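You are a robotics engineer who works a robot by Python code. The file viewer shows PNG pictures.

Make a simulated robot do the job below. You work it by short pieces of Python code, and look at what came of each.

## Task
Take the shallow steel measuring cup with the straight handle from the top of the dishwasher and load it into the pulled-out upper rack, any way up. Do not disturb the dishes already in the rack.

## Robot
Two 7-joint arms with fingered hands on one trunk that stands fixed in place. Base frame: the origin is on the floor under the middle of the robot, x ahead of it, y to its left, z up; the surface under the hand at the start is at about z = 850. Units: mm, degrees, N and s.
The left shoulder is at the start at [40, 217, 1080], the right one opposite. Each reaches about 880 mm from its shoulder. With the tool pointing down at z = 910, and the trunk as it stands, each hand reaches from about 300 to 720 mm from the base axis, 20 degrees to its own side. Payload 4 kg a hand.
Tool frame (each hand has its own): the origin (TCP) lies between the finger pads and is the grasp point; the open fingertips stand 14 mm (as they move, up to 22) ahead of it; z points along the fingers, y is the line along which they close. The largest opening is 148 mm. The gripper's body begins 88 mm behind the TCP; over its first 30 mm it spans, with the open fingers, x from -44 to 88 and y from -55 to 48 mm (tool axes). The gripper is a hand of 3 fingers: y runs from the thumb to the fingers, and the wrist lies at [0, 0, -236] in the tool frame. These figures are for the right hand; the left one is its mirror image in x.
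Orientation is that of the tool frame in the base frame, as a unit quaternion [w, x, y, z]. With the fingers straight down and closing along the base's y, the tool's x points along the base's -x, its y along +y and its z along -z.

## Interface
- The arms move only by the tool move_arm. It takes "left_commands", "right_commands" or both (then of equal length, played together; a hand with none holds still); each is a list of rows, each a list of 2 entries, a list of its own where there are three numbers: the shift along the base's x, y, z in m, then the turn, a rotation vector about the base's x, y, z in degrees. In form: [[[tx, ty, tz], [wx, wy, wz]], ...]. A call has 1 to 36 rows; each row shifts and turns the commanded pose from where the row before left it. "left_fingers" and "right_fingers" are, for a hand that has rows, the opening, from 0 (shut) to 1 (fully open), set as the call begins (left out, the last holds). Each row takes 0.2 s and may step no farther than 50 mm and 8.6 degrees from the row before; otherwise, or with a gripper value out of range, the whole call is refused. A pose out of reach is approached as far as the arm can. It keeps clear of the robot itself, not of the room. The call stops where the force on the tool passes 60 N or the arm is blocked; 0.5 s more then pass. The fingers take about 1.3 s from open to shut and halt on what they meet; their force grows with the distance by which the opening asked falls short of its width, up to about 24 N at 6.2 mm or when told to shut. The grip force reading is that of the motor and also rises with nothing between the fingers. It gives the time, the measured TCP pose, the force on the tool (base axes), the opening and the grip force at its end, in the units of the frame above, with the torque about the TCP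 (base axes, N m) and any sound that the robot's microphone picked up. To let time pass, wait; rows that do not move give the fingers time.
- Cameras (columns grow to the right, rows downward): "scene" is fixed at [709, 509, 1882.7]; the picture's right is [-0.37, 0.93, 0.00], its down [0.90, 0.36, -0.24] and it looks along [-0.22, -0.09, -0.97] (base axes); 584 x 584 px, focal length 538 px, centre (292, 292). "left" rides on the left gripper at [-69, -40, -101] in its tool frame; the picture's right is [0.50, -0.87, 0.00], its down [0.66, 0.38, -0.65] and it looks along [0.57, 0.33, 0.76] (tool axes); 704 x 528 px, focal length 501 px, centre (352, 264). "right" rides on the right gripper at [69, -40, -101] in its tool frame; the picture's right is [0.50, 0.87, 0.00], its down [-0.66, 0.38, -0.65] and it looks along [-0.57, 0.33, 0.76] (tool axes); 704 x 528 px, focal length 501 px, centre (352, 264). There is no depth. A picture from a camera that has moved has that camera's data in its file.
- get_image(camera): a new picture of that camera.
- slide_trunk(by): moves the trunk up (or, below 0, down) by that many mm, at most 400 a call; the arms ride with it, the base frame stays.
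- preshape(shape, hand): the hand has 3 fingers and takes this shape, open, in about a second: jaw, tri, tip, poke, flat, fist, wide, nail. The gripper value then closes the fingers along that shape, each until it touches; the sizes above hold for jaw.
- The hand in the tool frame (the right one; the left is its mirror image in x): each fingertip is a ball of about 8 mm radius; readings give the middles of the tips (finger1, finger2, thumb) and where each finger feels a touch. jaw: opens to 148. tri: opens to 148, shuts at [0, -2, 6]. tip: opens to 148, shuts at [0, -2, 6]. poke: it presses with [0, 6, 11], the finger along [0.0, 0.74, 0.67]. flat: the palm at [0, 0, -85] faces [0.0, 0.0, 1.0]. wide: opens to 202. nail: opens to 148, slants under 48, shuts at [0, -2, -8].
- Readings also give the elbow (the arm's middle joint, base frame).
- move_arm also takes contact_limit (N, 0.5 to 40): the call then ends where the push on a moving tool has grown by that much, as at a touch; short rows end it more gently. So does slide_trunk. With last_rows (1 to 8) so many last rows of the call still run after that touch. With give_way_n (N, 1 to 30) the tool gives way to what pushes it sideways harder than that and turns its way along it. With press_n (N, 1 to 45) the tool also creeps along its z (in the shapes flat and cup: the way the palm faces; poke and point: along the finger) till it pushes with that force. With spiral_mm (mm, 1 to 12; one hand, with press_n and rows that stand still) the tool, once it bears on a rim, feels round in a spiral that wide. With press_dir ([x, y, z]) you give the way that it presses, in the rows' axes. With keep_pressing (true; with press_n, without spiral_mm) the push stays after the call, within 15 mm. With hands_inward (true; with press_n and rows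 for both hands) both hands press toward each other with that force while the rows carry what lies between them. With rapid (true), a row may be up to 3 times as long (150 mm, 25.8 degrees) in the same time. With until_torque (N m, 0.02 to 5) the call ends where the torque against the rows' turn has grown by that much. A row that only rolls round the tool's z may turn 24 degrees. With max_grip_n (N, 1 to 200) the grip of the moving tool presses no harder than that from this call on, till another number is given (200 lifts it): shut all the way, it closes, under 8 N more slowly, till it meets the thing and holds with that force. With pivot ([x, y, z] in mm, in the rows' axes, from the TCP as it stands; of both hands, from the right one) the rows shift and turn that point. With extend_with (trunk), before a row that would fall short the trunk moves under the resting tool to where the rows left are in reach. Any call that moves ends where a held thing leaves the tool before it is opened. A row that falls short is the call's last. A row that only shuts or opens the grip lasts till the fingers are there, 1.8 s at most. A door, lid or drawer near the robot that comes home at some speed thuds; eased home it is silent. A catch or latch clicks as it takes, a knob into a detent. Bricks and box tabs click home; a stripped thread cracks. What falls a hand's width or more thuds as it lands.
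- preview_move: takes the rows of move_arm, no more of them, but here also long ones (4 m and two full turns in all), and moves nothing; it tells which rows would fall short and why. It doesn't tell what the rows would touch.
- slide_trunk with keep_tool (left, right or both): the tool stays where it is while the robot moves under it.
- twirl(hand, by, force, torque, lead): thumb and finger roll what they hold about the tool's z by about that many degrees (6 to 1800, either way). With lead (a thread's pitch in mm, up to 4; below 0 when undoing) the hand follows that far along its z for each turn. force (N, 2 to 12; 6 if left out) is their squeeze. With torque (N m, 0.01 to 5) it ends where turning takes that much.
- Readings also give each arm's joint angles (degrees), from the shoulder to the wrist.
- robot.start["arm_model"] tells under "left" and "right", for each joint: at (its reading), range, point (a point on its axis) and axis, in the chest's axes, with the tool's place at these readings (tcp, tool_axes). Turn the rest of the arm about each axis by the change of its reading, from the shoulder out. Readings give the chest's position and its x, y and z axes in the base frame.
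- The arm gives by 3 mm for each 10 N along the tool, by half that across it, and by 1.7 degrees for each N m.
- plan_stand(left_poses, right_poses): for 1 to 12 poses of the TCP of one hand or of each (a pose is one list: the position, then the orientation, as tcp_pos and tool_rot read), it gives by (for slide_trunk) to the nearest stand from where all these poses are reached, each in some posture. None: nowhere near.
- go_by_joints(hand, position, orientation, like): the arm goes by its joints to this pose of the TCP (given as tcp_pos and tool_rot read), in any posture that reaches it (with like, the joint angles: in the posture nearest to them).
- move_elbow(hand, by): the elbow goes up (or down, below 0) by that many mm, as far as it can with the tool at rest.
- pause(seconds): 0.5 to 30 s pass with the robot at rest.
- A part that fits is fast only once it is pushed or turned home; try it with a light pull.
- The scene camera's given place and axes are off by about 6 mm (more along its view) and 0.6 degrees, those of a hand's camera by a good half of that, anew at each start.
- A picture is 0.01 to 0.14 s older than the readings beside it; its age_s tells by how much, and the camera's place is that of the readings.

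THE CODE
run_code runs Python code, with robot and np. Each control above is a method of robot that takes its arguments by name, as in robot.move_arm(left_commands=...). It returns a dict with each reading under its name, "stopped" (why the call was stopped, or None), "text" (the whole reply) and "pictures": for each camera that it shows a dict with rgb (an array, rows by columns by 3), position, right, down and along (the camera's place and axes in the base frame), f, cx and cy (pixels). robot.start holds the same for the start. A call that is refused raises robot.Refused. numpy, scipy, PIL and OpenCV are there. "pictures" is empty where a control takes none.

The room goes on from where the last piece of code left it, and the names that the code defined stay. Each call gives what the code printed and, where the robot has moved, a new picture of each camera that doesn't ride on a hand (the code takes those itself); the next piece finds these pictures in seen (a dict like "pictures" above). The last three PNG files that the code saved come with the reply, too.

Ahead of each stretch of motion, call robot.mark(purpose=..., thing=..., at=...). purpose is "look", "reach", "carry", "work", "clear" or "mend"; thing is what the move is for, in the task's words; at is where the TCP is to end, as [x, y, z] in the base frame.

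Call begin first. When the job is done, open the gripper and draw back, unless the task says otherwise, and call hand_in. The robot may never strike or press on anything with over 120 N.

Request:
begin()

```text
The code runs in /workdir/runs/start0.
clock: 0.0
left_tcp_pos: [314.4, 436.0, 1075.3]
left_tool_rot: [-0.001, -0.001, 1.0, 0.0]
left_ft_force: [-1.0, 0.1, -0.8]
left_wrist_torque: [0.02, 0.01, 0.01]
left_finger_gap: 148.0
left_gripper_force: 0.1
left_shape: jaw
left_fingertips: [[-71.1, 41.2, 6.1], [71.0, 41.6, 6.4], [0.4, -82.0, 6.4]]
left_joint angles: [6.8, 123.8, 9.0, 111.4, -89.3, 111.6, -103.6]
left_elbow: [44.7, 518.3, 1290.1]
right_tcp_pos: [450.4, 44.4, 1059.9]
right_tool_rot: [0.001, 0.0, 1.0, 0.0]
right_ft_force: [0.8, 0.2, 0.4]
right_wrist_torque: [-0.02, 0.0, 0.0]
right_finger_gap: 147.9
right_gripper_force: 0.0
right_shape: jaw
right_fingertips: [[70.6, 41.0, 6.3], [-70.6, 40.3, 6.1], [0.5, -81.8, 5.9]]
right_joint angles: [116.8, 5.5, -87.7, 81.8, -105.9, 121.4, 127.1]
right_elbow: [367.6, -221.9, 1246.1]
trunk travel left (down, up): [-250.0, 256.0]
chest position: [4.1, 2.5, 1080.0]
chest axes: [[1.0, 0.0002, -0.0035], [-0.0002, 1.0, -0.002], [0.0035, 0.002, 1.0]]
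at 0 s; pictures: scene
```

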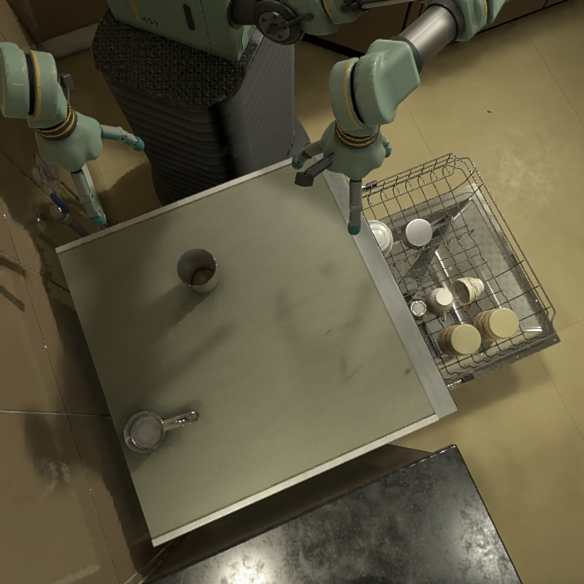

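```python
from PIL import Image
import json
print(robot.start.keys())
print(robot.start["arm_model"])
def save(p,name,box=None,s=1):
    im=Image.fromarray(np.asarray(p['rgb']).astype('uint8'))
    if box: im=im.crop(box)
    if s!=1: im=im.resize((int(im.width*s),int(im.height*s)),Image.LANCZOS)
    im.save(name)
P0={}
for c in ['scene','left','right']:
    r=robot.get_image(camera=c)
    P0[c]=r['pictures'][c]
    print(c,{k:v for k,v in P0[c].items() if k!='rgb'})
save(P0['left'],'l0.png');save(P0['right'],'r0.png')
save(P0['scene'],'s0.png',(340,130,584,410),4)
```

```text
dict_keys(['stopped', 'text', 'clock', 'left_tcp_pos', 'left_tool_rot', 'left_ft_force', 'left_wrist_torque', 'left_finger_gap', 'left_gripper_force', 'left_shape', 'left_fingertips', 'left_joint angles', 'left_elbow', 'right_tcp_pos', 'right_tool_rot', 'right_ft_force', 'right_wrist_torque', 'right_finger_gap', 'right_gripper_force', 'right_shape', 'right_fingertips', 'right_joint angles', 'right_elbow', 'trunk travel left (down, up)', 'chest position', 'chest axes', 'pictures', 'arm_model'])
{'left': {'at': [6.77, 123.75, 9.04, 111.41, -89.31, 111.6, -103.65], 'range': [[-66.0, 170.0], [-23.0, 147.0], [-147.0, 147.0], [2.0, 144.0], [-164.0, 164.0], [-164.0, 164.0], [-172.0, 172.0]], 'point': [[36.3, 144.3, 1.2], [36.3, 214.4, 1.4], [28.9, 305.4, 62.0], [40.6, 515.0, 210.9], [131.3, 503.1, 231.8], [305.6, 430.4, 237.5], [305.9, 430.6, 182.5]], 'axis': [[0.0, -1.0, -0.002], [0.9926, -0.0002, 0.1214], [0.0675, -0.8303, -0.5532], [0.2556, 0.5503, -0.7949], [-0.9225, 0.3848, -0.0302], [-0.2083, 0.8398, 0.5014], [-0.006, -0.0029, 1.0]], 'slides': [False, False, False, False, False, False, False], 'tcp': [307.0, 431.1, 1.8], 'tool_axes': [[-1.0, -0.0011, -0.006], [-0.0012, 1.0, 0.0029], [0.006, 0.0029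, -1.0]]}, 'right': {'at': [116.8, 5.48, -87.7, 81.77, -105.9, 121.36, 127.07], 'range': [[-66.0, 170.0], [-23.0, 147.0], [-147.0, 147.0], [2.0, 144.0], [-164.0, 164.0], [-164.0, 164.0], [-172.0, 172.0]], 'point': [[36.3, -148.6, 0.7], [36.3, -218.7, 0.5], [133.5, -229.3, 50.0], [362.2, -224.0, 167.9], [405.5, -144.9, 193.9], [441.9, 38.4, 221.2], [442.3, 38.6, 166.2]], 'axis': [[0.0, -1.0, -0.002], [0.4539, 0.0018, -0.891], [0.887, -0.0964, 0.4517], [-0.457, -0.0417, 0.8885], [0.193, 0.9705, 0.1448], [-0.5182, 0.6932, -0.501], [0.0063, 0.0036, -1.0]], 'slides': [False, False, False, False, False, False, False], 'tcp': [443.4, 39.3, -14.5], 'tool_axes': [[-1.0, 0.0009, -0.0063], [0.0009, 1.0, 0.0036], [0.0063, 0.0036, -1.0]]}}
scene {'position': array([ 709. ,  509. , 1882.7]), 'right': array([-0.3722,  0.9282,  0.    ]), 'down': array([ 0.9014,  0.3614, -0.2386]), 'along': array([-0.2214, -0.0888, -0.9711]), 'f': 537.9, 'cx': 292.0, 'cy': 292.0, 'age_s': 0.051}
left {'position': array([ 382.6,  395.2, 1176.9]), 'right': array([-4.976e-01, -8.674e-01,  4.000e-04]), 'down': array([-0.6552,  0.3763,  0.6551]), 'along': array([-0.5684,  0.3258, -0.7555]), 'f': 501.2, 'cx': 352.0, 'cy': 264.0, 'age_s': 0.047}
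right {'position': array([ 382.4,    4.4, 1160.2]), 'right': array([-5.004e-01,  8.658e-01, -1.000e-04]), 'down': array([0.6552, 0.3787, 0.6536]), 'along': array([ 0.5659,  0.327 , -0.7568]), 'f': 501.2, 'cx': 352.0, 'cy': 264.0, 'age_s': 0.042}
at 0 s; pictures: l0.png, r0.png, s0.png
```

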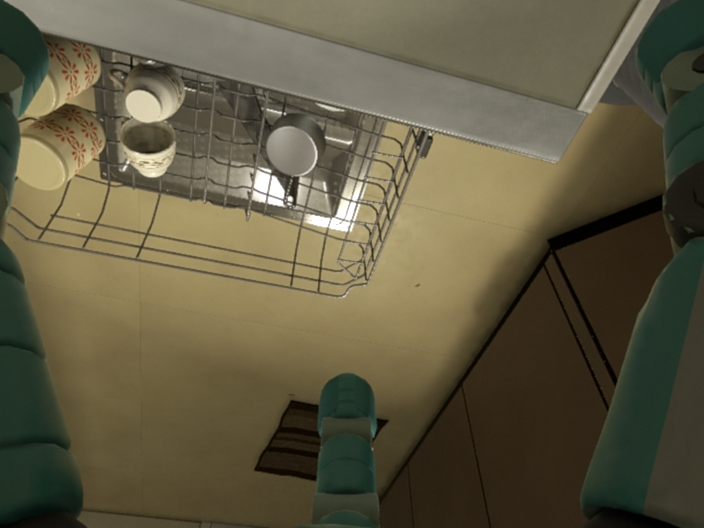

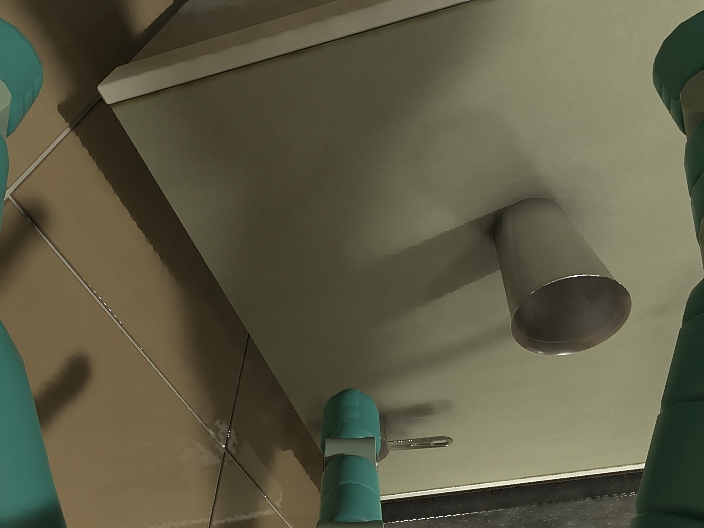

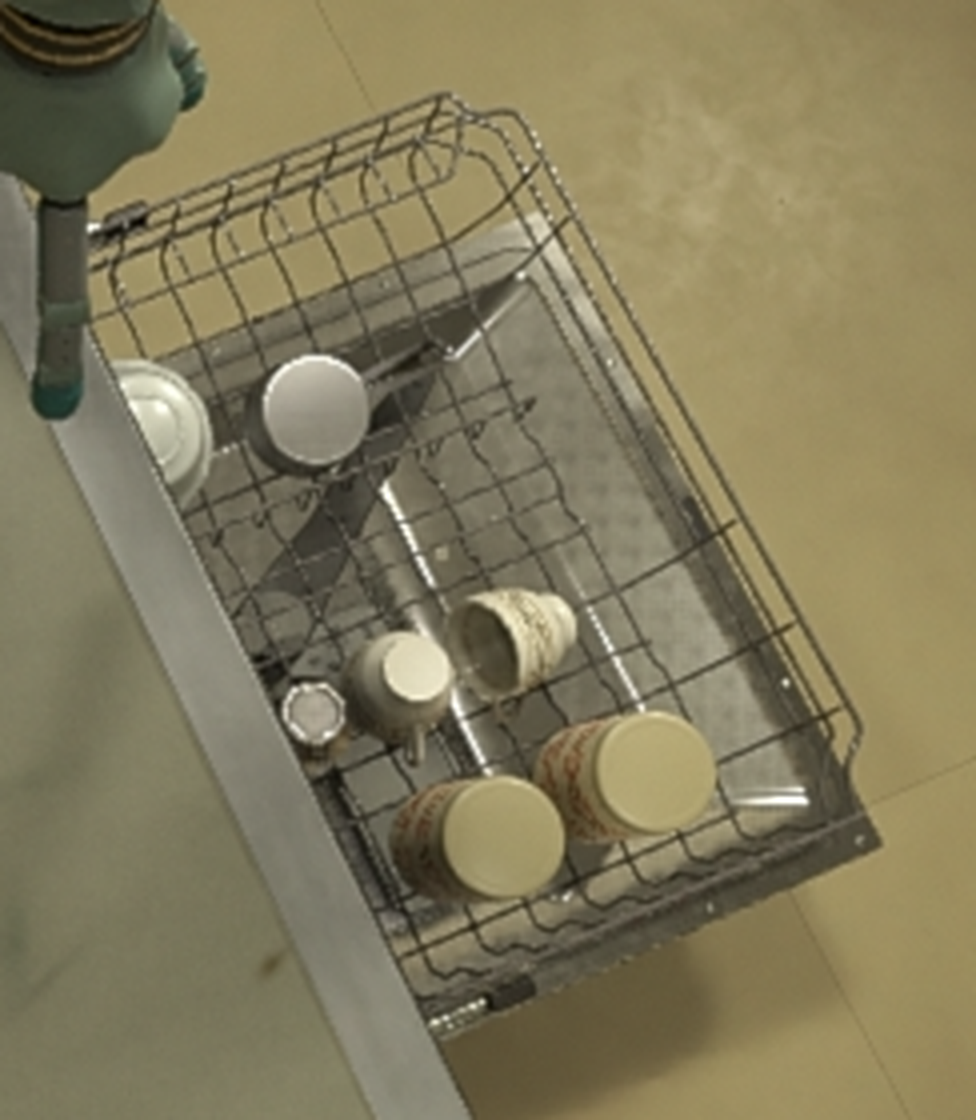

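```python
def ray(p,u,v):
    d=p['along']+p['right']*(u-p['cx'])/p['f']+p['down']*(v-p['cy'])/p['f']
    return np.array(p['position']),d/np.linalg.norm(d)
def atz(p,u,v,z):
    o,d=ray(p,u,v); return o+d*(z-o[2])/d[2]
def proj(p,X):
    q=np.array(X)-p['position']; z=q@p['along']
    return np.array([p['cx']+p['f']*(q@p['right'])/z,p['cy']+p['f']*(q@p['down'])/z])
def tri(*obs):
    A=np.zeros((3,3));b=np.zeros(3)
    R=[ray(*o) for o in obs]
    for o,d in R:
        M=np.eye(3)-np.outer(d,d);A+=M;b+=M@o
    X=np.linalg.solve(A,b)
    return X.round(1),[round(float(np.linalg.norm(np.cross(X-o,d))),1) for o,d in R]
S,L,Rr=P0['scene'],P0['left'],P0['right']
for n,uv in dict(cup=(145,432),hend=(197,415),tumbler=(201,278),c1=(57,250),c2=(153,545),c3=(456,410),c4=(300,158)).items():
    print(n,atz(S,*uv,850).round(0),atz(S,*uv,880).round(0))
print('handle end',tri((S,198,415),(Rr,452,441)))
print('corner',tri((S,56,249),(Rr,100,92)))
print('steel cup in rack',tri((S,340+315/4,130+410/4),(L,292,151)))
print('mug',tri((S,340+657/4,130+772/4),(L,40,163)))
print('white cup',tri((S,340+416/4,130+666/4),(L,142,105)))
print('rack corner',tri((S,340+450/4,130+95/4),(L,366,283)))
save(S,'s1.png',(105,385,225,475),8)
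save(Rr,'r1.png',(330,380,490,490),6)
save(L,'l1.png',(0,20,460,320),2.5)
```

```text
cup [824. 261. 850.] [821. 268. 880.]
hend [760. 338. 850.] [758. 343. 880.]
tumbler [514. 236. 850.] [520. 244. 880.]
c1 [569. -58. 850.] [573. -41. 880.]
c2 [994. 358. 850.] [986. 362. 880.]
c3 [571. 785. 850.] [575. 777. 880.]
c4 [198. 322. 850.] [212. 327. 880.]
handle end (array([757.4, 344.4, 877.7]), [0.5, 0.5])
corner (array([568.8, -67.2, 846.9]), [4.8, 4.8])
steel cup in rack (array([130.1, 636.4, 545.1]), [0.1, 0.1])
mug (array([303. , 891.8, 618.8]), [0.0, 0.0])
white cup (array([288.3, 742. , 592.7]), [2.3, 2.3])
rack corner (array([-82.5, 640.4, 612.2]), [3.7, 3.7])
at 0 s; pictures: s1.png, r1.png, l1.png
```

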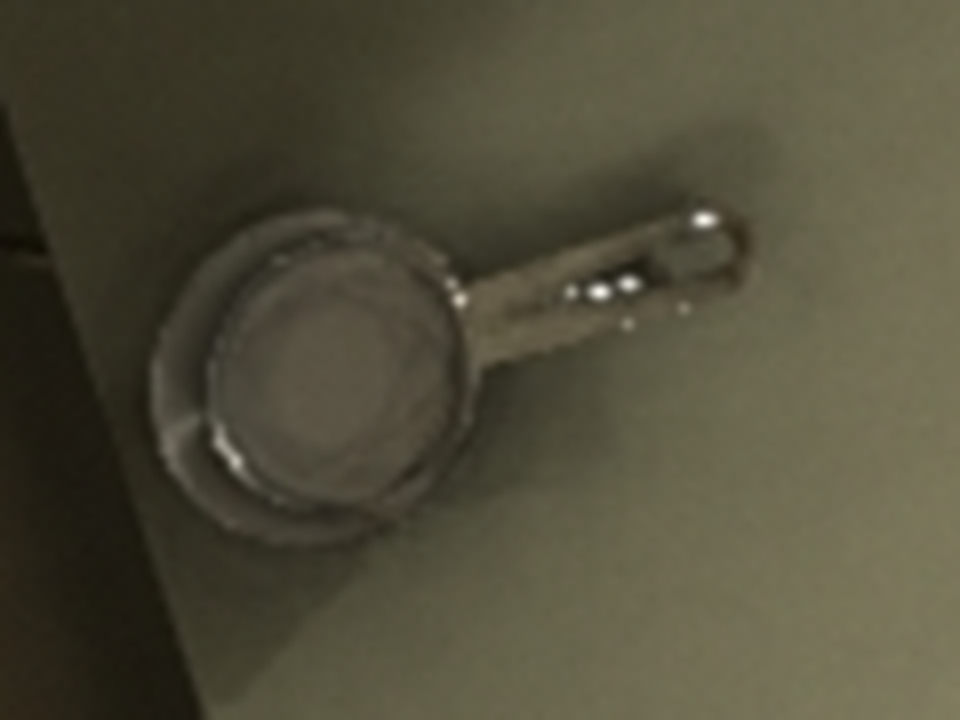

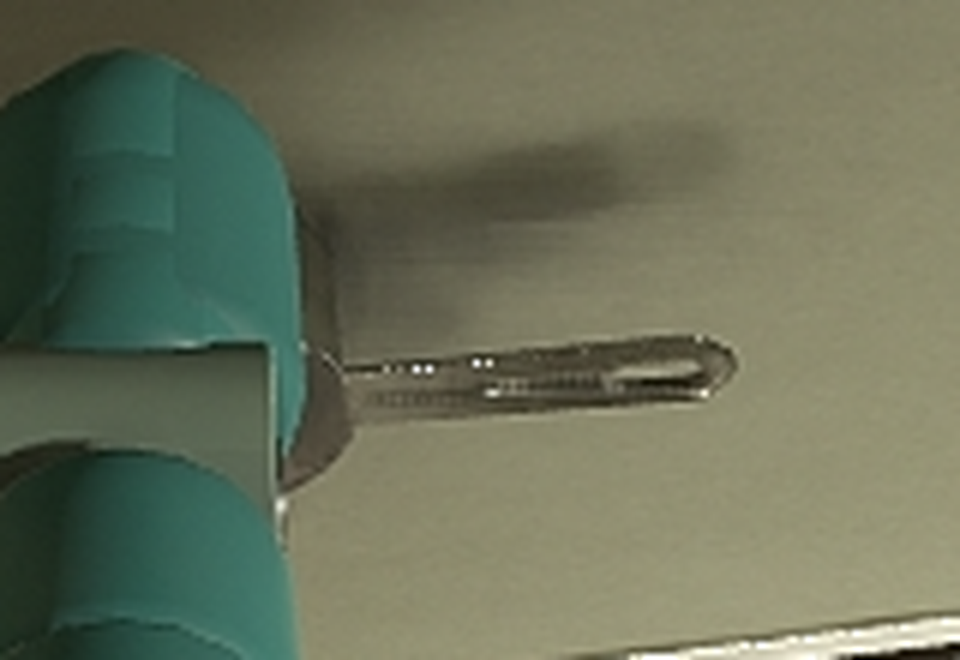

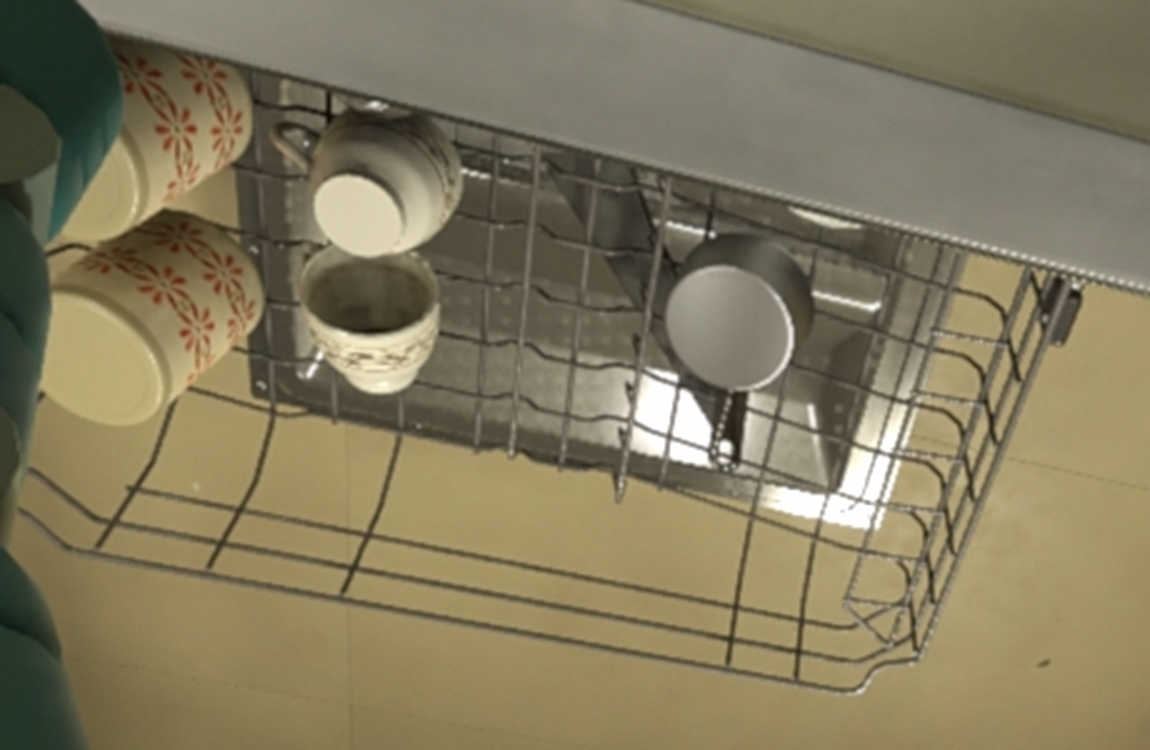

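```python
from PIL import ImageDraw, ImageEnhance
def zoom(p,name,box,s,step=10,gain=1.0,marks=None):
    im=Image.fromarray(np.clip(np.asarray(p['rgb']).astype(float)*gain,0,255).astype('uint8')).crop(box)
    im=im.resize((int(im.width*s),int(im.height*s)),Image.BICUBIC)
    d=ImageDraw.Draw(im)
    for u in range((box[0]//step+1)*step,box[2],step):
        x=(u-box[0])*s; d.line([(x,0),(x,8)],fill=(255,255,0)); d.text((x-8,10),str(u),fill=(255,255,0))
    for v in range((box[1]//step+1)*step,box[3],step):
        y=(v-box[1])*s; d.line([(0,y),(8,y)],fill=(255,255,0)); d.text((10,y-5),str(v),fill=(255,255,0))
    if marks is not None:
        for X in marks:
            u,v=proj(p,X); x=(u-box[0])*s;y=(v-box[1])*s
            d.ellipse([x-2,y-2,x+2,y+2],fill=(255,0,0))
    im.save(name)
zoom(S,'s1.png',(390,145,550,325),7,gain=1.3)
zoom(L,'l1.png',(100,70,400,305),4.5,step=20,gain=1.3)
```

```text
at 0 s; pictures: s1.png, l1.png
```

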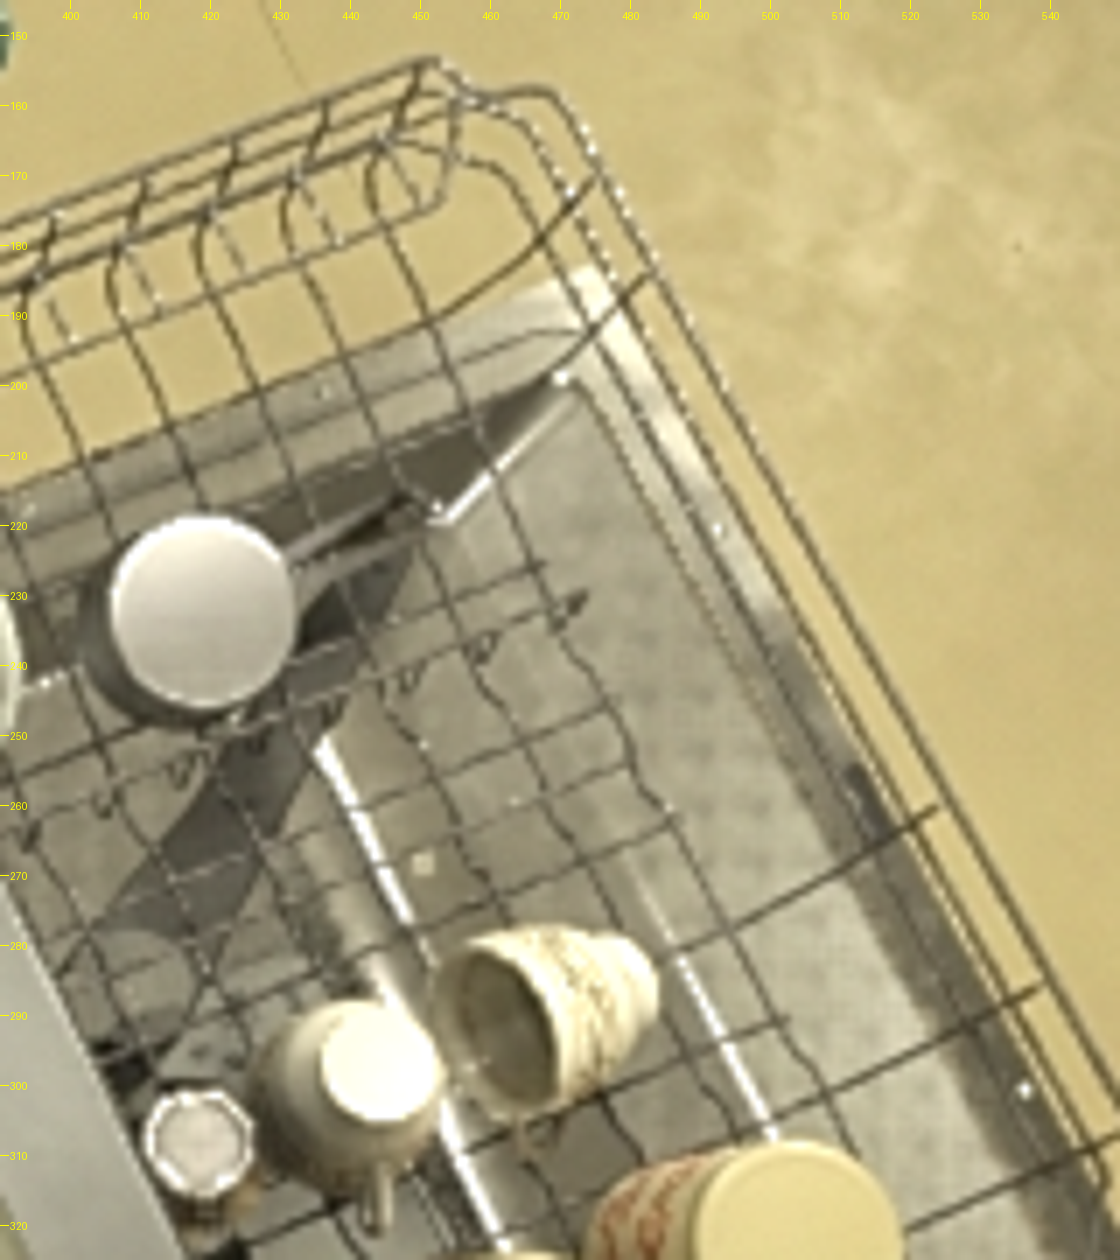

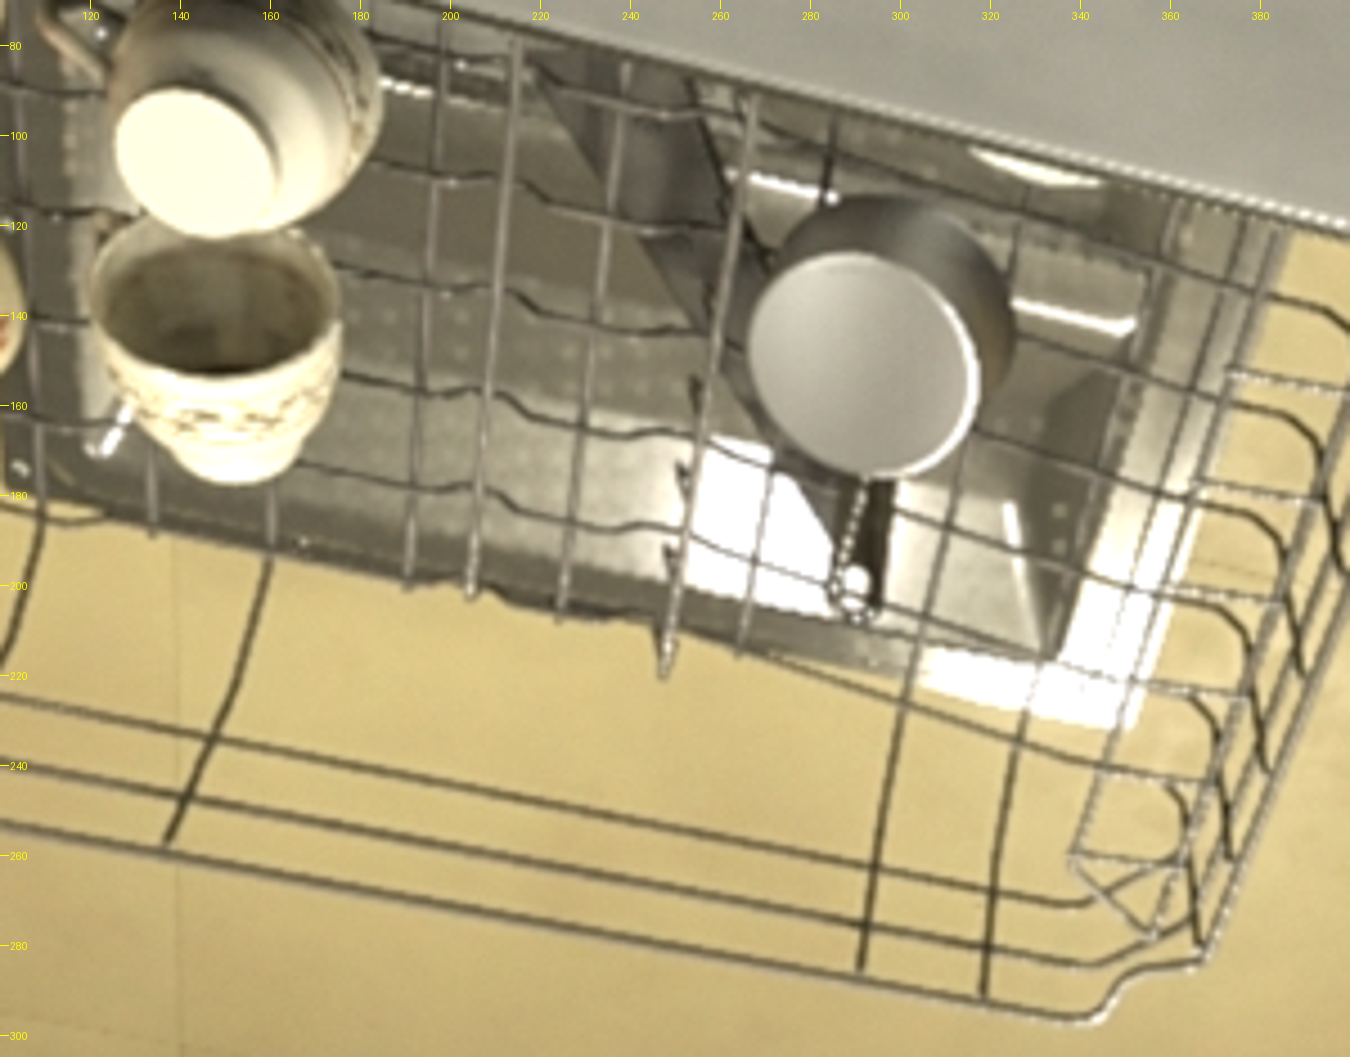

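```python
ea=np.array([1,1,0])/2**.5; eb=np.array([-1,1,0])/2**.5
def ab(X): return np.array([X@ea,X@eb,X[2]]).round(0)
def xyz(a,b,z): return ea*a+eb*b+np.array([0,0,z])
C={'w1':((318.5,291),(474.5,171)),'w2':((291,285.5),(482.5,184.5)),'x1':((327,235),(451,191.5)),'x2':((300,227),(458.5,206)),
'w3':((264.5,215),(468,225.5)),'tine':((247,220),(473.5,229.5)),'w4':((224.5,207),(478,246)),'w5':((204.5,202),(480,254)),'w6':((191,200),(487,262)),
'w7':((137,257),(524,260)),'w8':((134,189),(503,290.5)),'corner':((367.5,283),(451.5,153.5)),'corner2':((343,296),(468,158)),
'shelf':((338,261),(452.5,174)),'hend':((290,207),(447.5,216)),'cupbase':((292,151),(419,232.5)),'lyingfoot':((152,176),(483,285)),'lyingmouth':((147,136),(461.5,291.5)),
'w2b':((304,207),(445,211.5)),'w4b':((226.5,187),(464.5,251)),'w4c':((229,165),(451,256.5)),'w6b':((191.5,179),(473.5,267)),'w6c':((193,157),(459.5,272))}
for k,(l,s) in C.items():
    X,e=tri((L,*l),(S,*s)); print(k,X,ab(X),e)
for uv in [(456,410),(435,418),(300,158),(57,250),(153,545)]:
    print(uv,ab(atz(S,*uv,850)))
for uv in [(557,162),(585,115),(100,45)]:
    print(uv,ab(atz(L,*uv,850)))
```

```text
w1 [-51.2 706.5 623.1] [463. 536. 623.] [4.2, 4.2]
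w2 [-23.4 737.4 620.8] [505. 538. 621.] [3.2, 3.2]
x1 [-28.4 681.1 524.5] [462. 502. 524.] [4.3, 4.3]
x2 [1.000e-01 7.151e+02 5.140e+02] [506. 506. 514.] [3.3, 3.3]
w3 [ 39.2 759.1 499.2] [564. 509. 499.] [1.6, 1.6]
tine [ 62.6 769.6 535. ] [588. 500. 535.] [0.9, 0.9]
w4 [ 89.2 800.1 508.6] [629. 503. 509.] [2.1, 2.1]
w5 [121.1 806.2 533.2] [656. 484. 533.] [0.7, 0.7]
w6 [127.  834.3 514.1] [680. 500. 514.] [0.9, 0.9]
w7 [137.8 888.4 631.6] [726. 531. 632.] [1.6, 1.6]
w8 [186.9 895.6 515.8] [765. 501. 516.] [1.0, 1.0]
corner [-80.8 637.3 615.2] [394. 508. 615.] [4.0, 4.0]
corner2 [-80.  680.  622.5] [424. 537. 622.] [4.0, 4.0]
shelf [-34.6 660.6 598.2] [443. 492. 598.] [2.1, 2.1]
hend [ 55.4 692.3 544.6] [529. 450. 545.] [1.9, 1.9]
cupbase [129.2 637.1 543.2] [542. 359. 543.] [0.1, 0.1]
lyingfoot [199.1 837.3 539.7] [733. 451. 540.] [2.9, 2.9]
lyingmouth [249.5 784.7 563.4] [731. 378. 563.] [1.9, 1.9]
w2b [ 31.7 685.5 518.3] [507. 462. 518.] [2.8, 2.8]
w4b [119.5 769.4 515.5] [629. 460. 516.] [1.8, 1.8]
w4c [148.5 740.4 517.8] [629. 419. 518.] [1.8, 1.8]
w6b [157.4 803.4 521.3] [679. 457. 521.] [0.1, 0.1]
w6c [187.  771.9 528.8] [678. 414. 529.] [0.3, 0.3]
(456, 410) [959. 152. 850.]
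(435, 418) [956. 109. 850.]
(300, 158) [367.  88. 850.]
(57, 250) [ 362. -443.  850.]
(153, 545) [ 956. -450.  850.]
(557, 162) [356. 148. 850.]
(585, 115) [357. 110. 850.]
(100, 45) [675. 149. 850.]
at 0 s; pictures: none, as the robot has not moved
```

```python
from scipy.spatial.transform import Rotation as Rot, Slerp
from scipy.optimize import least_squares
def fitc(P):
    P=np.array(P)[:,:2]; A=np.c_[2*P,np.ones(len(P))]; s=np.linalg.lstsq(A,(P**2).sum(1),rcond=None)[0]
    r=np.sqrt(s[2]+s[0]**2+s[1]**2); return s[:2].round(1),round(r,1),(np.linalg.norm(P-s[:2],axis=1)-r).round(1)
rim=[(152,390),(185,290),(250,230),(320,210),(400,232),(460,298),(478,380),(450,470),(400,520),(310,548),(230,525),(170,465)]
print(fitc([atz(S,105+u/8,385+v/8,878) for u,v in rim]))
bot=[(210,385),(235,300),(285,258),(350,245),(225,450),(270,495),(340,512),(410,480),(455,400)]
print(fitc([atz(S,105+u/8,385+v/8,850) for u,v in bot]))
print('handle',atz(S,105+470/8,385+328/8,878),atz(S,105+750/8,385+243/8,878))
print('handle root',tri((S,105+470/8,385+328/8),(Rr,330+350/6,380+398/6)))
print('tumbler rim',tri((S,196.5,268),(Rr,571,314)), atz(Rr,530,225,850))
def Rq(q): return Rot.from_quat([q[1],q[2],q[3],q[0]])
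def qR(R): q=R.as_quat(); return [q[3],q[0],q[1],q[2]]
def toolR(head,tilt,thumb_near=True):
    h=np.array([np.cos(np.radians(head)),np.sin(np.radians(head)),0]); t=np.radians(tilt)
    z=h*np.sin(t)+np.array([0,0,-np.cos(t)]); y=h*np.cos(t)+np.array([0,0,np.sin(t)])
    if not thumb_near: y=-y
    return Rot.from_matrix(np.c_[np.cross(y,z),y,z])
AM=robot.start['arm_model']['left']
CH=np.array(robot.start['chest position']); CA=np.array(robot.start['chest axes']).T
def fk(q,ch=CH):
    R=Rot.identity(); t=np.zeros(3); pts=[]
    for i in range(7):
        p=np.array(AM['point'][i]); pts.append(R.apply(p)+t)
        Ri=Rot.from_rotvec(np.array(AM['axis'][i])*np.radians(q[i]-AM['at'][i]))
        t=R.apply(p-Ri.apply(p))+t; R=R*Ri
    tcp=R.apply(AM['tcp'])+t
    return CA@tcp+ch, Rot.from_matrix(CA@R.as_matrix()@np.array(AM['tool_axes']).T), np.array(pts)@CA.T+ch
print(fk(AM['at']))
lo,hi=np.array(AM['range']).T
def ik(p,R,q0,w=0.02):
    f=lambda q:(lambda o:np.r_[o[0]-p,(o[1]*R.inv()).as_rotvec()*300,w*(q-q0)])(fk(q))
    s=least_squares(f,np.clip(q0,lo+1.1,hi-1.1),bounds=(lo+1,hi-1)); return s.x,np.linalg.norm(s.fun[:6])
p0=np.array(robot.start['left_tcp_pos']);R0=Rq(robot.start['left_tool_rot'])
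def seg(pa,Ra,pb,Rb,n):
    sl=Slerp([0,1],Rot.concatenate([Ra,Rb])); return [(pa+(pb-pa)*s,sl(s)) for s in np.linspace(0,1,n+1)[1:]]
def rows_of(p,R,poses):
    out=[]
    for pp,RR in poses:
        out.append([list(map(float,(pp-p)/1000)),list(map(float,np.degrees((RR*R.inv()).as_rotvec())))]); p,R=pp,RR
    return out
for tn in (True,False):
  for tilt in (26,29,32):
    Rg=toolR(4,tilt,tn); pg=np.array([785,266,866.]); pp=pg-Rg.apply([0,0,100])
    poses=seg(p0,R0,pp,Rg,16)+seg(pp,Rg,pg,Rg,4)
    q=np.array(AM['at'])
    for a,b in poses: q,e=ik(a,b,q)
    print(tn,tilt,q.round(0),round(e,1))
    print(robot.preview_move(left_commands=rows_of(p0,R0,poses))['text'])
```

```text
(array([821.6, 266.8]), np.float64(36.8), array([ 0.2, -0.2,  0.2,  0.5, -0.2, -0.6, -0.1,  0.5,  0.4, -0. , -0.6,
        0. ]))
(array([822.7, 263.9]), np.float64(29.6), array([-0.7,  0.2,  0.3,  0.2, -0.3, -0. ,  0.8,  0.3, -0.9]))
handle [798.59244008 294.44084147 878.        ] [757.84612814 345.61562109 878.        ]
handle root (array([799.8, 293. , 877.1]), [1.6, 1.6])
tumbler rim (array([516. , 243.8, 937.1]), [0.6, 0.6]) [511.9040937  236.76129118 850.        ]
(array([ 311.02008,  433.665  , 1079.8633 ]), Rotation.from_matrix(array([[-9.99995966e-01, -1.35202673e-03,  2.49794627e-03],
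                            [-1.34977121e-03,  9.99998680e-01,  9.04417118e-04],
                            [-2.49916577e-03,  9.01041813e-04, -9.99996471e-01]])), array([[  40.37534,  146.80966, 1080.78435],
       [  40.36202,  216.91006, 1080.84415],
       [  33.15592,  308.02978, 1141.28805],
       [  45.33515,  517.92992, 1289.7279 ],
       [ 136.11068,  506.08986, 1310.33425],
       [ 310.44517,  433.43612, 1315.5696 ],
       [ 310.55263,  433.52618, 1260.56815]]))
True 26 [ -65.  146.   43.   77.  -92.   43. -147.] 100.7
left hand would fall short: row 14, 15, 16, 17, 18, 19, 20 (row 14: joint 1, 2 at its end (1 is at the shoulder); short by 6.0 mm and 1.0 degrees; another posture of the arm reaches the last pose; with extend_with the robot looks for a place from which the rows are in reach)
left fingertips at the last pose, as now bent (base frame): [[828.0, 197.0, 881.0], [818.0, 338.0, 881.0], [713.0, 260.0, 827.0]]
True 29 [ -65.  146.   43.   78.  -95.   40. -143.] 95.2
left hand would fall short: row 15, 16, 17, 18, 19, 20 (row 15: joint 1, 2 at its end (1 is at the shoulder); short by 20.0 mm and 3.0 degrees; another posture of the arm reaches the last pose; with extend_with the robot looks for a place from which the rows are in reach)
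left fingertips at the last pose, as now bent (base frame): [[827.0, 197.0, 884.0], [818.0, 338.0, 883.0], [715.0, 260.0, 824.0]]
True 32 [ -65.  146.   42.   79.  -99.   38. -138.] 90.2
left hand would fall short: row 15, 16, 17, 18, 19, 20 (row 15: joint 1, 2 at its end (1 is at the shoulder); short by 6.0 mm and 1.0 degrees; another posture of the arm reaches the last pose; with extend_with the robot looks for a place from which the rows are in reach)
left fingertips at the last pose, as now bent (base frame): [[826.0, 195.0, 885.0], [817.0, 337.0, 885.0], [717.0, 259.0, 820.0]]
False 26 [-65. 146.  43.  77. -92.  43.  33.] 100.7
left hand would fall short: row 15, 16, 17, 18, 19, 20 (row 15: joint 1, 2 at its end (1 is at the shoulder); short by 25.0 mm and 5.0 degrees; another posture of the arm reaches the last pose; with extend_with the robot looks for a place from which the rows are in reach)
left fingertips at the last pose, as now bent (base frame): [[745.0, 333.0, 845.0], [755.0, 192.0, 845.0], [860.0, 270.0, 899.0]]
False 29 [-65. 146.  43.  78. -95.  40.  37.] 95.2
left hand would fall short: row 15, 16, 17, 18, 19, 20 (row 15: joint 1, 2 at its end (1 is at the shoulder); short by 10.0 mm and 2.0 degrees; another posture of the arm reaches the last pose; with extend_with the robot looks for a place from which the rows are in reach)
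left fingertips at the last pose, as now bent (base frame): [[746.0, 333.0, 844.0], [756.0, 192.0, 844.0], [858.0, 270.0, 904.0]]
False 32 [-65. 146.  42.  79. -99.  38.  42.] 90.2
left hand would fall short: row 16, 17, 18, 19, 20 (row 16: joint 1, 2 at its end (1 is at the shoulder); short by 28.0 mm and 5.0 degrees; another posture of the arm reaches the last pose; with extend_with the robot looks for a place from which the rows are in reach)
left fingertips at the last pose, as now bent (base frame): [[747.0, 332.0, 842.0], [757.0, 191.0, 842.0], [856.0, 269.0, 907.0]]
at 0 s; pictures: scene
```

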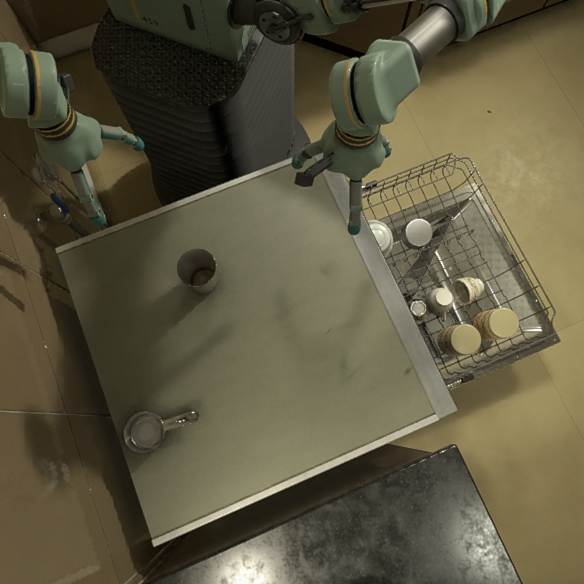

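```python
np.set_printoptions(suppress=True,linewidth=160)
rng=np.random.default_rng(0)
q0=np.array(AM['at'])
for tn in (True,False):
    Rg=toolR(4,28,tn); pg=np.array([785,266,866.]); pp=pg+np.array([-45,-3,95.])
    sols=[]
    for k in range(30):
        qs=lo+(hi-lo)*rng.random(7); qs[0]=rng.uniform(60,140); qs[1]=rng.uniform(-10,40)
        q,e=ik(pp,Rg,qs,w=0.002)
        if e<1:
            path=[fk(q0+(q-q0)*s) for s in np.linspace(0,1,21)]
            T=np.array([a[0] for a in path]); Ln=np.linalg.norm(np.diff(T,axis=0),axis=1).sum()
            sols.append((Ln,q,T[:,2].min(),T[:,2].max(),fk(q)[2][3]))
    sols.sort(key=lambda s:s[0])
    print(tn)
    for s in sols[:14]: print(round(s[0]),s[1].round(0),round(s[2]),round(s[3]),s[4].round(0))
print(robot.plan_stand(left_poses=[list(pg)+qR(toolR(4,26)),[130,720,540]+qR(toolR(9,12))])['text'])
```

```text
True
694 [ 100.   28.  -93.   56. -124.   86. -171.] 849 1080 [ 373.  360. 1137.]
705 [ 108.   26. -113.   56. -104.   74. -166.] 831 1080 [ 368.  352. 1174.]
720 [ 113.   24. -126.   56.  -91.   66. -165.] 818 1080 [ 365.  341. 1197.]
722 [ 115.   22. -133.   56.  131.  -63.   48.] 908 1110 [ 364.  333. 1208.]
737 [ 111.   24. -123.   56.  123.  -68.   52.] 923 1124 [ 366.  344. 1191.]
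758 [ 118.   18. -146.   56.  -67.   56. -168.] 796 1080 [ 362.  314. 1226.]
758 [ 118.   18. -146.   56.  -67.   56. -168.] 796 1080 [ 362.  314. 1226.]
801 [ 103.   27. -101.   56.  110.  -81.   58.] 943 1155 [ 371.  359. 1152.]
808 [102.  28. -99.  56. 109. -82.  58.] 944 1158 [ 371.  359. 1148.]
1004 [  84.   23.  -53.   56.   86. -110.   61.] 956 1235 [ 385.  340. 1064.]
1071 [  80.   20.  -39.   56.   78. -117.   60.] 956 1258 [ 389.  322. 1043.]
1141 [  77.   15.  -25.   56.   69. -123.   58.] 956 1282 [ 393.  298. 1026.]
1233 [  75.    8.   -9.   56.   56. -128.   51.] 956 1311 [ 398.  262. 1014.]
1538 [ 75.   9. -12.  56. 149. 127. 143.] 948 1338 [ 397.  270. 1015.]
False
695 [  92.   27.  -73.   56. -144.   98.    1.] 863 1080 [ 379.  356. 1099.]
704 [  85.   24.  -54.   56. -163.  109.   -8.] 874 1080 [ 385.  341. 1066.]
707 [ 109.   26. -116.   56. -102.   73.   14.] 829 1080 [ 367.  351. 1178.]
752 [ 118.   19. -143.   56.  -71.   57.   13.] 799 1080 [ 363.  318. 1223.]
758 [ 118.   18. -146.   56.  -67.   56.   12.] 796 1080 [ 362.  314. 1226.]
863 [  96.   28.  -85.   56.  102.  -91. -120.] 951 1181 [ 375.  360. 1121.]
961 [  87.   25.  -62.   56.   91. -104. -118.] 955 1219 [ 382.  349. 1080.]
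1108 [  78.   17.  -32.   56.   74. -120. -121.] 956 1271 [ 392.  309. 1033.]
1541 [ 77.  14. -24.  56. 163. 123. -28.] 951 1346 [ 394.  296. 1025.]
1541 [ 77.  14. -24.  56. 163. 123. -28.] 951 1346 [ 394.  296. 1025.]
1541 [ 77.  14. -24.  56. 163. 123. -28.] 951 1346 [ 394.  296. 1025.]
1541 [ 77.  14. -24.  56. 163. 123. -28.] 951 1346 [ 394.  296. 1025.]
1586 [  82.  -14.   47.   56.   -9. -113. -166.] 953 1405 [ 399.  148. 1053.]
1792 [ 98. -20.  89.  56.  75.  88. -59.] 893 1351 [ 389.  118. 1131.]
by: None
at 0 s; pictures: scene
```

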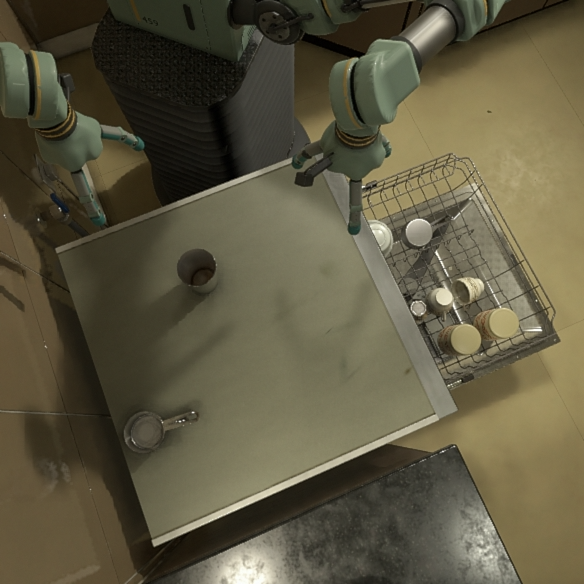

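```python
for tn in (True,False):
    for tilt in (24,26,28,30,33):
        Rg=toolR(4,tilt,tn)
        q,e=ik(pg,Rg,np.array([92,20,-73,40,-144,90,-160 if tn else 1.]),w=0.002)
        print(tn,tilt,q.round(0),round(e,1),robot.plan_stand(left_poses=[list(map(float,pg))+qR(Rg)])['text'].replace('\n',' '))
    for pz in ([130,720,540],[150,700,540],[130,720,700]):
        Rp=toolR(9,14,tn)
        q,e=ik(np.array(pz),Rp,np.array([40,60,-73,40,-144,90,-160 if tn else 1.]),w=0.002)
        print(tn,pz,q.round(0),round(e,1),fk(q)[2][3].round(),robot.plan_stand(left_poses=[list(pz)+qR(Rp)])['text'].replace('\n',' '))
for qt in ([92,27,-73,56,-144,98,1],[100,28,-93,56,-124,86,-171],[111,24,-123,56,123,-68,52]):
    print(qt)
    for s in np.linspace(0,1,11):
        o=fk(q0+(np.array(qt)-q0)*s); print(o[0].round(),o[1].apply([0,0,1]).round(2),o[2][3].round())
```

```text
True 24 [  99.   18. -123.   39.  -90.   63. -171.] 20.7 by: None
True 26 [  98.   18. -122.   39.  -90.   62. -171.] 13.9 by: None
True 28 [  98.   18. -122.   38.  -90.   60. -171.] 7.1 by: None
True 30 [  98.   18. -122.   38.  -90.   59. -171.] 0.3 by: None
True 33 [  86.   23.  -83.   45. -133.   73. -171.] 0.0 by: None
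True [130, 720, 540] [  17.   84. -103.   61. -147.  -26.  -98.] 0.0 [  54.  577. 1013.] by: -200.0
True [150, 700, 540] [  24.   85. -107.   67. -153.  -19.  -96.] 0.0 [  57.  578. 1022.] by: -200.0
True [130, 720, 700] [  -3.  109.  -82.   85. -148.  -27.  -95.] 0.0 [  50.  572. 1170.] by: 0.0
False 24 [  89.    8.  -75.   11. -130.   80.  -16.] 3.7 by: None
False 26 [  86.   13.  -69.   22. -139.   81.  -10.] 0.0 by: None
False 28 [  85.   17.  -70.   31. -140.   81.   -5.] 0.0 by: None
False 30 [  84.   19.  -70.   38. -142.   80.   -1.] 0.0 by: None
False 33 [  82.   22.  -70.   45. -144.   79.    4.] 0.0 by: None
False [130, 720, 540] [ -41.   54.   28.   61. -111.   59.  -58.] 0.0 [-74. 520. 909.] by: -200.0
False [150, 700, 540] [ -42.   54.   26.   67. -115.   58.  -50.] 0.0 [-76. 519. 910.] by: -200.0
False [130, 720, 700] [  91.  118. -120.   85.  -95.   56.  -45.] 0.0 [-111.  550. 1064.] by: 0.0
[92, 27, -73, 56, -144, 98, 1]
[ 311.  434. 1080.] [ 0.  0. -1.] [  45.  518. 1290.]
[ 330.  483. 1058.] [ 0.13 -0.1  -0.99] [  30.  550. 1233.]
[ 354.  519. 1022.] [ 0.22 -0.18 -0.96] [  32.  572. 1173.]
[387. 537. 978.] [ 0.28 -0.24 -0.93] [  53.  582. 1115.]
[430. 535. 933.] [ 0.31 -0.29 -0.9 ] [  90.  580. 1066.]
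[483. 512. 895.] [ 0.32 -0.32 -0.89] [ 138.  566. 1030.]
[540. 474. 871.] [ 0.32 -0.32 -0.89] [ 195.  542. 1011.]
[598. 425. 864.] [ 0.32 -0.29 -0.9 ] [ 252.  507. 1010.]
[652. 371. 877.] [ 0.33 -0.21 -0.92] [ 305.  464. 1027.]
[701. 318. 911.] [ 0.39 -0.1  -0.92] [ 349.  413. 1058.]
[741. 267. 966.] [ 0.48  0.04 -0.88] [ 378.  357. 1101.]
[100, 28, -93, 56, -124, 86, -171]
[ 311.  434. 1080.] [ 0.  0. -1.] [  45.  518. 1290.]
[ 327.  480. 1053.] [ 0.12 -0.12 -0.98] [  28.  550. 1232.]
[ 351.  512. 1012.] [ 0.21 -0.23 -0.95] [  30.  572. 1171.]
[385. 523. 963.] [ 0.26 -0.31 -0.91] [  51.  582. 1114.]
[430. 513. 916.] [ 0.29 -0.38 -0.88] [  90.  580. 1066.]
[483. 483. 878.] [ 0.29 -0.41 -0.87] [ 141.  566. 1034.]
[539. 440. 855.] [ 0.27 -0.41 -0.87] [ 198.  542. 1020.]
[595. 391. 851.] [ 0.27 -0.36 -0.89] [ 256.  508. 1025.]
[648. 343. 866.] [ 0.29 -0.27 -0.92] [ 308.  465. 1049.]
[697. 301. 902.] [ 0.36 -0.13 -0.92] [ 348.  416. 1088.]
[741. 266. 964.] [ 0.47  0.03 -0.88] [ 372.  362. 1138.]
[111, 24, -123, 56, 123, -68, 52]
[ 311.  434. 1080.] [ 0.  0. -1.] [  45.  518. 1290.]
[ 349.  409. 1070.] [ 0.21 -0.46 -0.86] [  26.  552. 1228.]
[ 408.  399. 1092.] [ 0.44 -0.74 -0.51] [  29.  574. 1164.]
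[ 480.  417. 1118.] [ 0.63 -0.77 -0.1 ] [  55.  582. 1104.]
[ 562.  449. 1118.] [ 0.78 -0.6   0.17] [  99.  578. 1057.]
[ 647.  463. 1082.] [ 0.9  -0.39  0.2 ] [ 156.  561. 1030.]
[ 723.  439. 1023.] [ 0.97 -0.26  0.03] [ 218.  532. 1025.]
[772. 386. 965.] [ 0.95 -0.21 -0.24] [ 276.  495. 1042.]
[786. 327. 927.] [ 0.83 -0.18 -0.53] [ 324.  449. 1078.]
[772. 283. 923.] [ 0.65 -0.1  -0.75] [ 355.  398. 1129.]
[741. 260. 957.] [ 0.47  0.03 -0.88] [ 367.  343. 1189.]
at 0 s; pictures: scene
```

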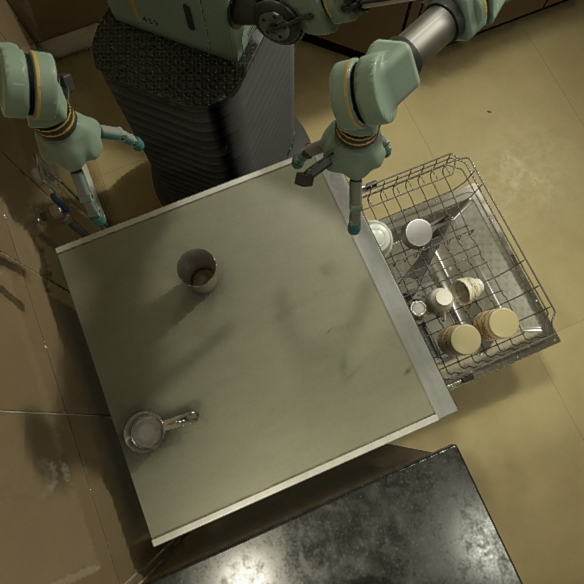

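```python
def pathinfo(qt,n=11):
    o=[fk(q0+(qt-q0)*s) for s in np.linspace(0,1,n)]
    T=np.array([a[0] for a in o]); return T,o
res=[]
for tgt,tilt,head in [((480,400,1075),12,0),((540,380,1070),16,0),((600,350,1060),20,0),((660,320,1050),25,0),((700,290,1060),30,0),((600,400,1090),25,0)]:
  for yaw in (45,90):
    tgt=np.array(tgt,float)
    Rt=Rot.from_rotvec([0,-np.radians(tilt),0])*Rot.from_rotvec([0,0,np.radians(yaw)])*R0
    best=[]
    for q3 in (-100,-85,-70,-55,-40,-25,-10):
        f=lambda q:(lambda o:np.r_[o[0]-tgt,(o[1]*Rt.inv()).as_rotvec()*300,0.5*(q[2]-q3)])(fk(q))
        s=least_squares(f,np.array([70,50,q3,100,-140,110,-20.]),bounds=(lo+3,hi-3))
        if np.linalg.norm(s.fun[:6])<2:
            T,o=pathinfo(s.x); best.append((np.linalg.norm(np.diff(T,axis=0),axis=1).sum(),s.x,T[:,2].min(),o[-1][2][3]))
    for b in sorted(best,key=lambda b:-b[2])[:3]: print(tgt,yaw,round(b[0]),round(np.linalg.norm(tgt-p0)),b[1].round(),round(b[2]),b[3].round())
```

```text
[ 480.  400. 1075.] 45 358 169 [ 101.   59.  -61.   94. -160.  161.  -81.] 992 [ 243.  517. 1134.]
[ 480.  400. 1075.] 45 352 169 [ 106.   60.  -70.   94. -148.  150.  -72.] 990 [ 234.  520. 1148.]
[ 480.  400. 1075.] 45 351 169 [ 116.   61.  -85.   94. -133.  137.  -62.] 984 [ 219.  524. 1173.]
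[ 480.  400. 1075.] 90 358 169 [ 101.   59.  -61.   94. -160.  161.  -36.] 992 [ 243.  517. 1134.]
[ 480.  400. 1075.] 90 351 169 [ 106.   60.  -70.   94. -148.  150.  -27.] 990 [ 234.  521. 1148.]
[ 480.  400. 1075.] 90 351 169 [ 116.   62.  -85.   94. -133.  136.  -17.] 984 [ 218.  524. 1172.]
[ 540.  380. 1070.] 45 417 233 [  97.   52.  -57.   87. -161.  152.  -77.] 980 [ 282.  489. 1125.]
[ 540.  380. 1070.] 45 418 233 [  97.   52.  -58.   87. -161.  152.  -77.] 980 [ 282.  489. 1126.]
[ 540.  380. 1070.] 45 411 233 [ 104.   54.  -70.   87. -145.  139.  -66.] 977 [ 269.  496. 1148.]
[ 540.  380. 1070.] 90 417 233 [  96.   52.  -57.   87. -161.  152.  -32.] 981 [ 282.  489. 1124.]
[ 540.  380. 1070.] 90 418 233 [  97.   52.  -58.   87. -161.  152.  -32.] 980 [ 282.  489. 1126.]
[ 540.  380. 1070.] 90 410 233 [ 104.   54.  -70.   87. -145.  139.  -21.] 977 [ 268.  496. 1148.]
[ 600.  350. 1060.] 45 487 299 [  94.   44.  -56.   79. -161.  141.  -71.] 964 [ 318.  454. 1117.]
[ 600.  350. 1060.] 45 488 299 [  94.   44.  -56.   79. -161.  141.  -71.] 964 [ 318.  453. 1118.]
[ 600.  350. 1060.] 45 481 299 [ 101.   47.  -70.   79. -144.  128.  -60.] 959 [ 304.  463. 1145.]
[ 600.  350. 1060.] 90 487 299 [  94.   44.  -56.   79. -161.  141.  -26.] 964 [ 318.  454. 1116.]
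[ 600.  350. 1060.] 90 488 299 [  94.   44.  -56.   79. -161.  141.  -26.] 964 [ 318.  453. 1117.]
[ 600.  350. 1060.] 90 481 299 [ 101.   47.  -70.   79. -144.  128.  -15.] 959 [ 304.  464. 1145.]
[ 660.  320. 1050.] 45 565 365 [  92.   37.  -54.   71. -161.  129.  -66.] 948 [ 347.  415. 1109.]
[ 660.  320. 1050.] 45 565 365 [  92.   37.  -55.   71. -161.  129.  -65.] 947 [ 347.  415. 1110.]
[ 660.  320. 1050.] 45 559 365 [  99.   39.  -70.   71. -144.  117.  -56.] 941 [ 335.  427. 1139.]
[ 660.  320. 1050.] 90 564 365 [  92.   37.  -54.   71. -161.  129.  -21.] 948 [ 347.  415. 1109.]
[ 660.  320. 1050.] 90 565 365 [  92.   37.  -55.   71. -161.  129.  -20.] 947 [ 347.  415. 1110.]
[ 660.  320. 1050.] 90 558 365 [  99.   40.  -70.   71. -144.  117.  -10.] 941 [ 334.  428. 1139.]
[ 700.  290. 1060.] 45 626 413 [  93.   31.  -54.   65. -161.  120.  -62.] 942 [ 365.  383. 1113.]
[ 700.  290. 1060.] 45 627 413 [  93.   31.  -54.   65. -161.  120.  -61.] 942 [ 365.  383. 1114.]
[ 700.  290. 1060.] 45 627 413 [  93.   31.  -55.   65. -160.  120.  -61.] 941 [ 365.  383. 1116.]
[ 700.  290. 1060.] 90 626 413 [  93.   31.  -54.   65. -161.  120.  -16.] 942 [ 365.  384. 1113.]
[ 700.  290. 1060.] 90 626 413 [  93.   31.  -54.   65. -161.  120.  -16.] 942 [ 365.  383. 1114.]
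[ 700.  290. 1060.] 90 626 413 [  93.   31.  -55.   65. -160.  120.  -16.] 941 [ 365.  384. 1115.]
[ 600.  400. 1090.] 45 467 288 [  95.   48.  -53.   77. -161.  138.  -76.] 988 [ 299.  473. 1124.]
[ 600.  400. 1090.] 45 467 288 [  97.   49.  -55.   77. -159.  137.  -74.] 986 [ 297.  474. 1128.]
[ 600.  400. 1090.] 45 464 288 [ 105.   51.  -70.   77. -142.  124.  -65.] 979 [ 280.  484. 1154.]
[ 600.  400. 1090.] 90 467 288 [  95.   48.  -53.   77. -161.  138.  -31.] 988 [ 299.  473. 1123.]
[ 600.  400. 1090.] 90 467 288 [  97.   49.  -55.   77. -158.  136.  -29.] 987 [ 296.  475. 1128.]
[ 600.  400. 1090.] 90 464 288 [ 104.   51.  -70.   77. -142.  124.  -19.] 980 [ 280.  484. 1153.]
at 0 s; pictures: none, as the robot has not moved
```

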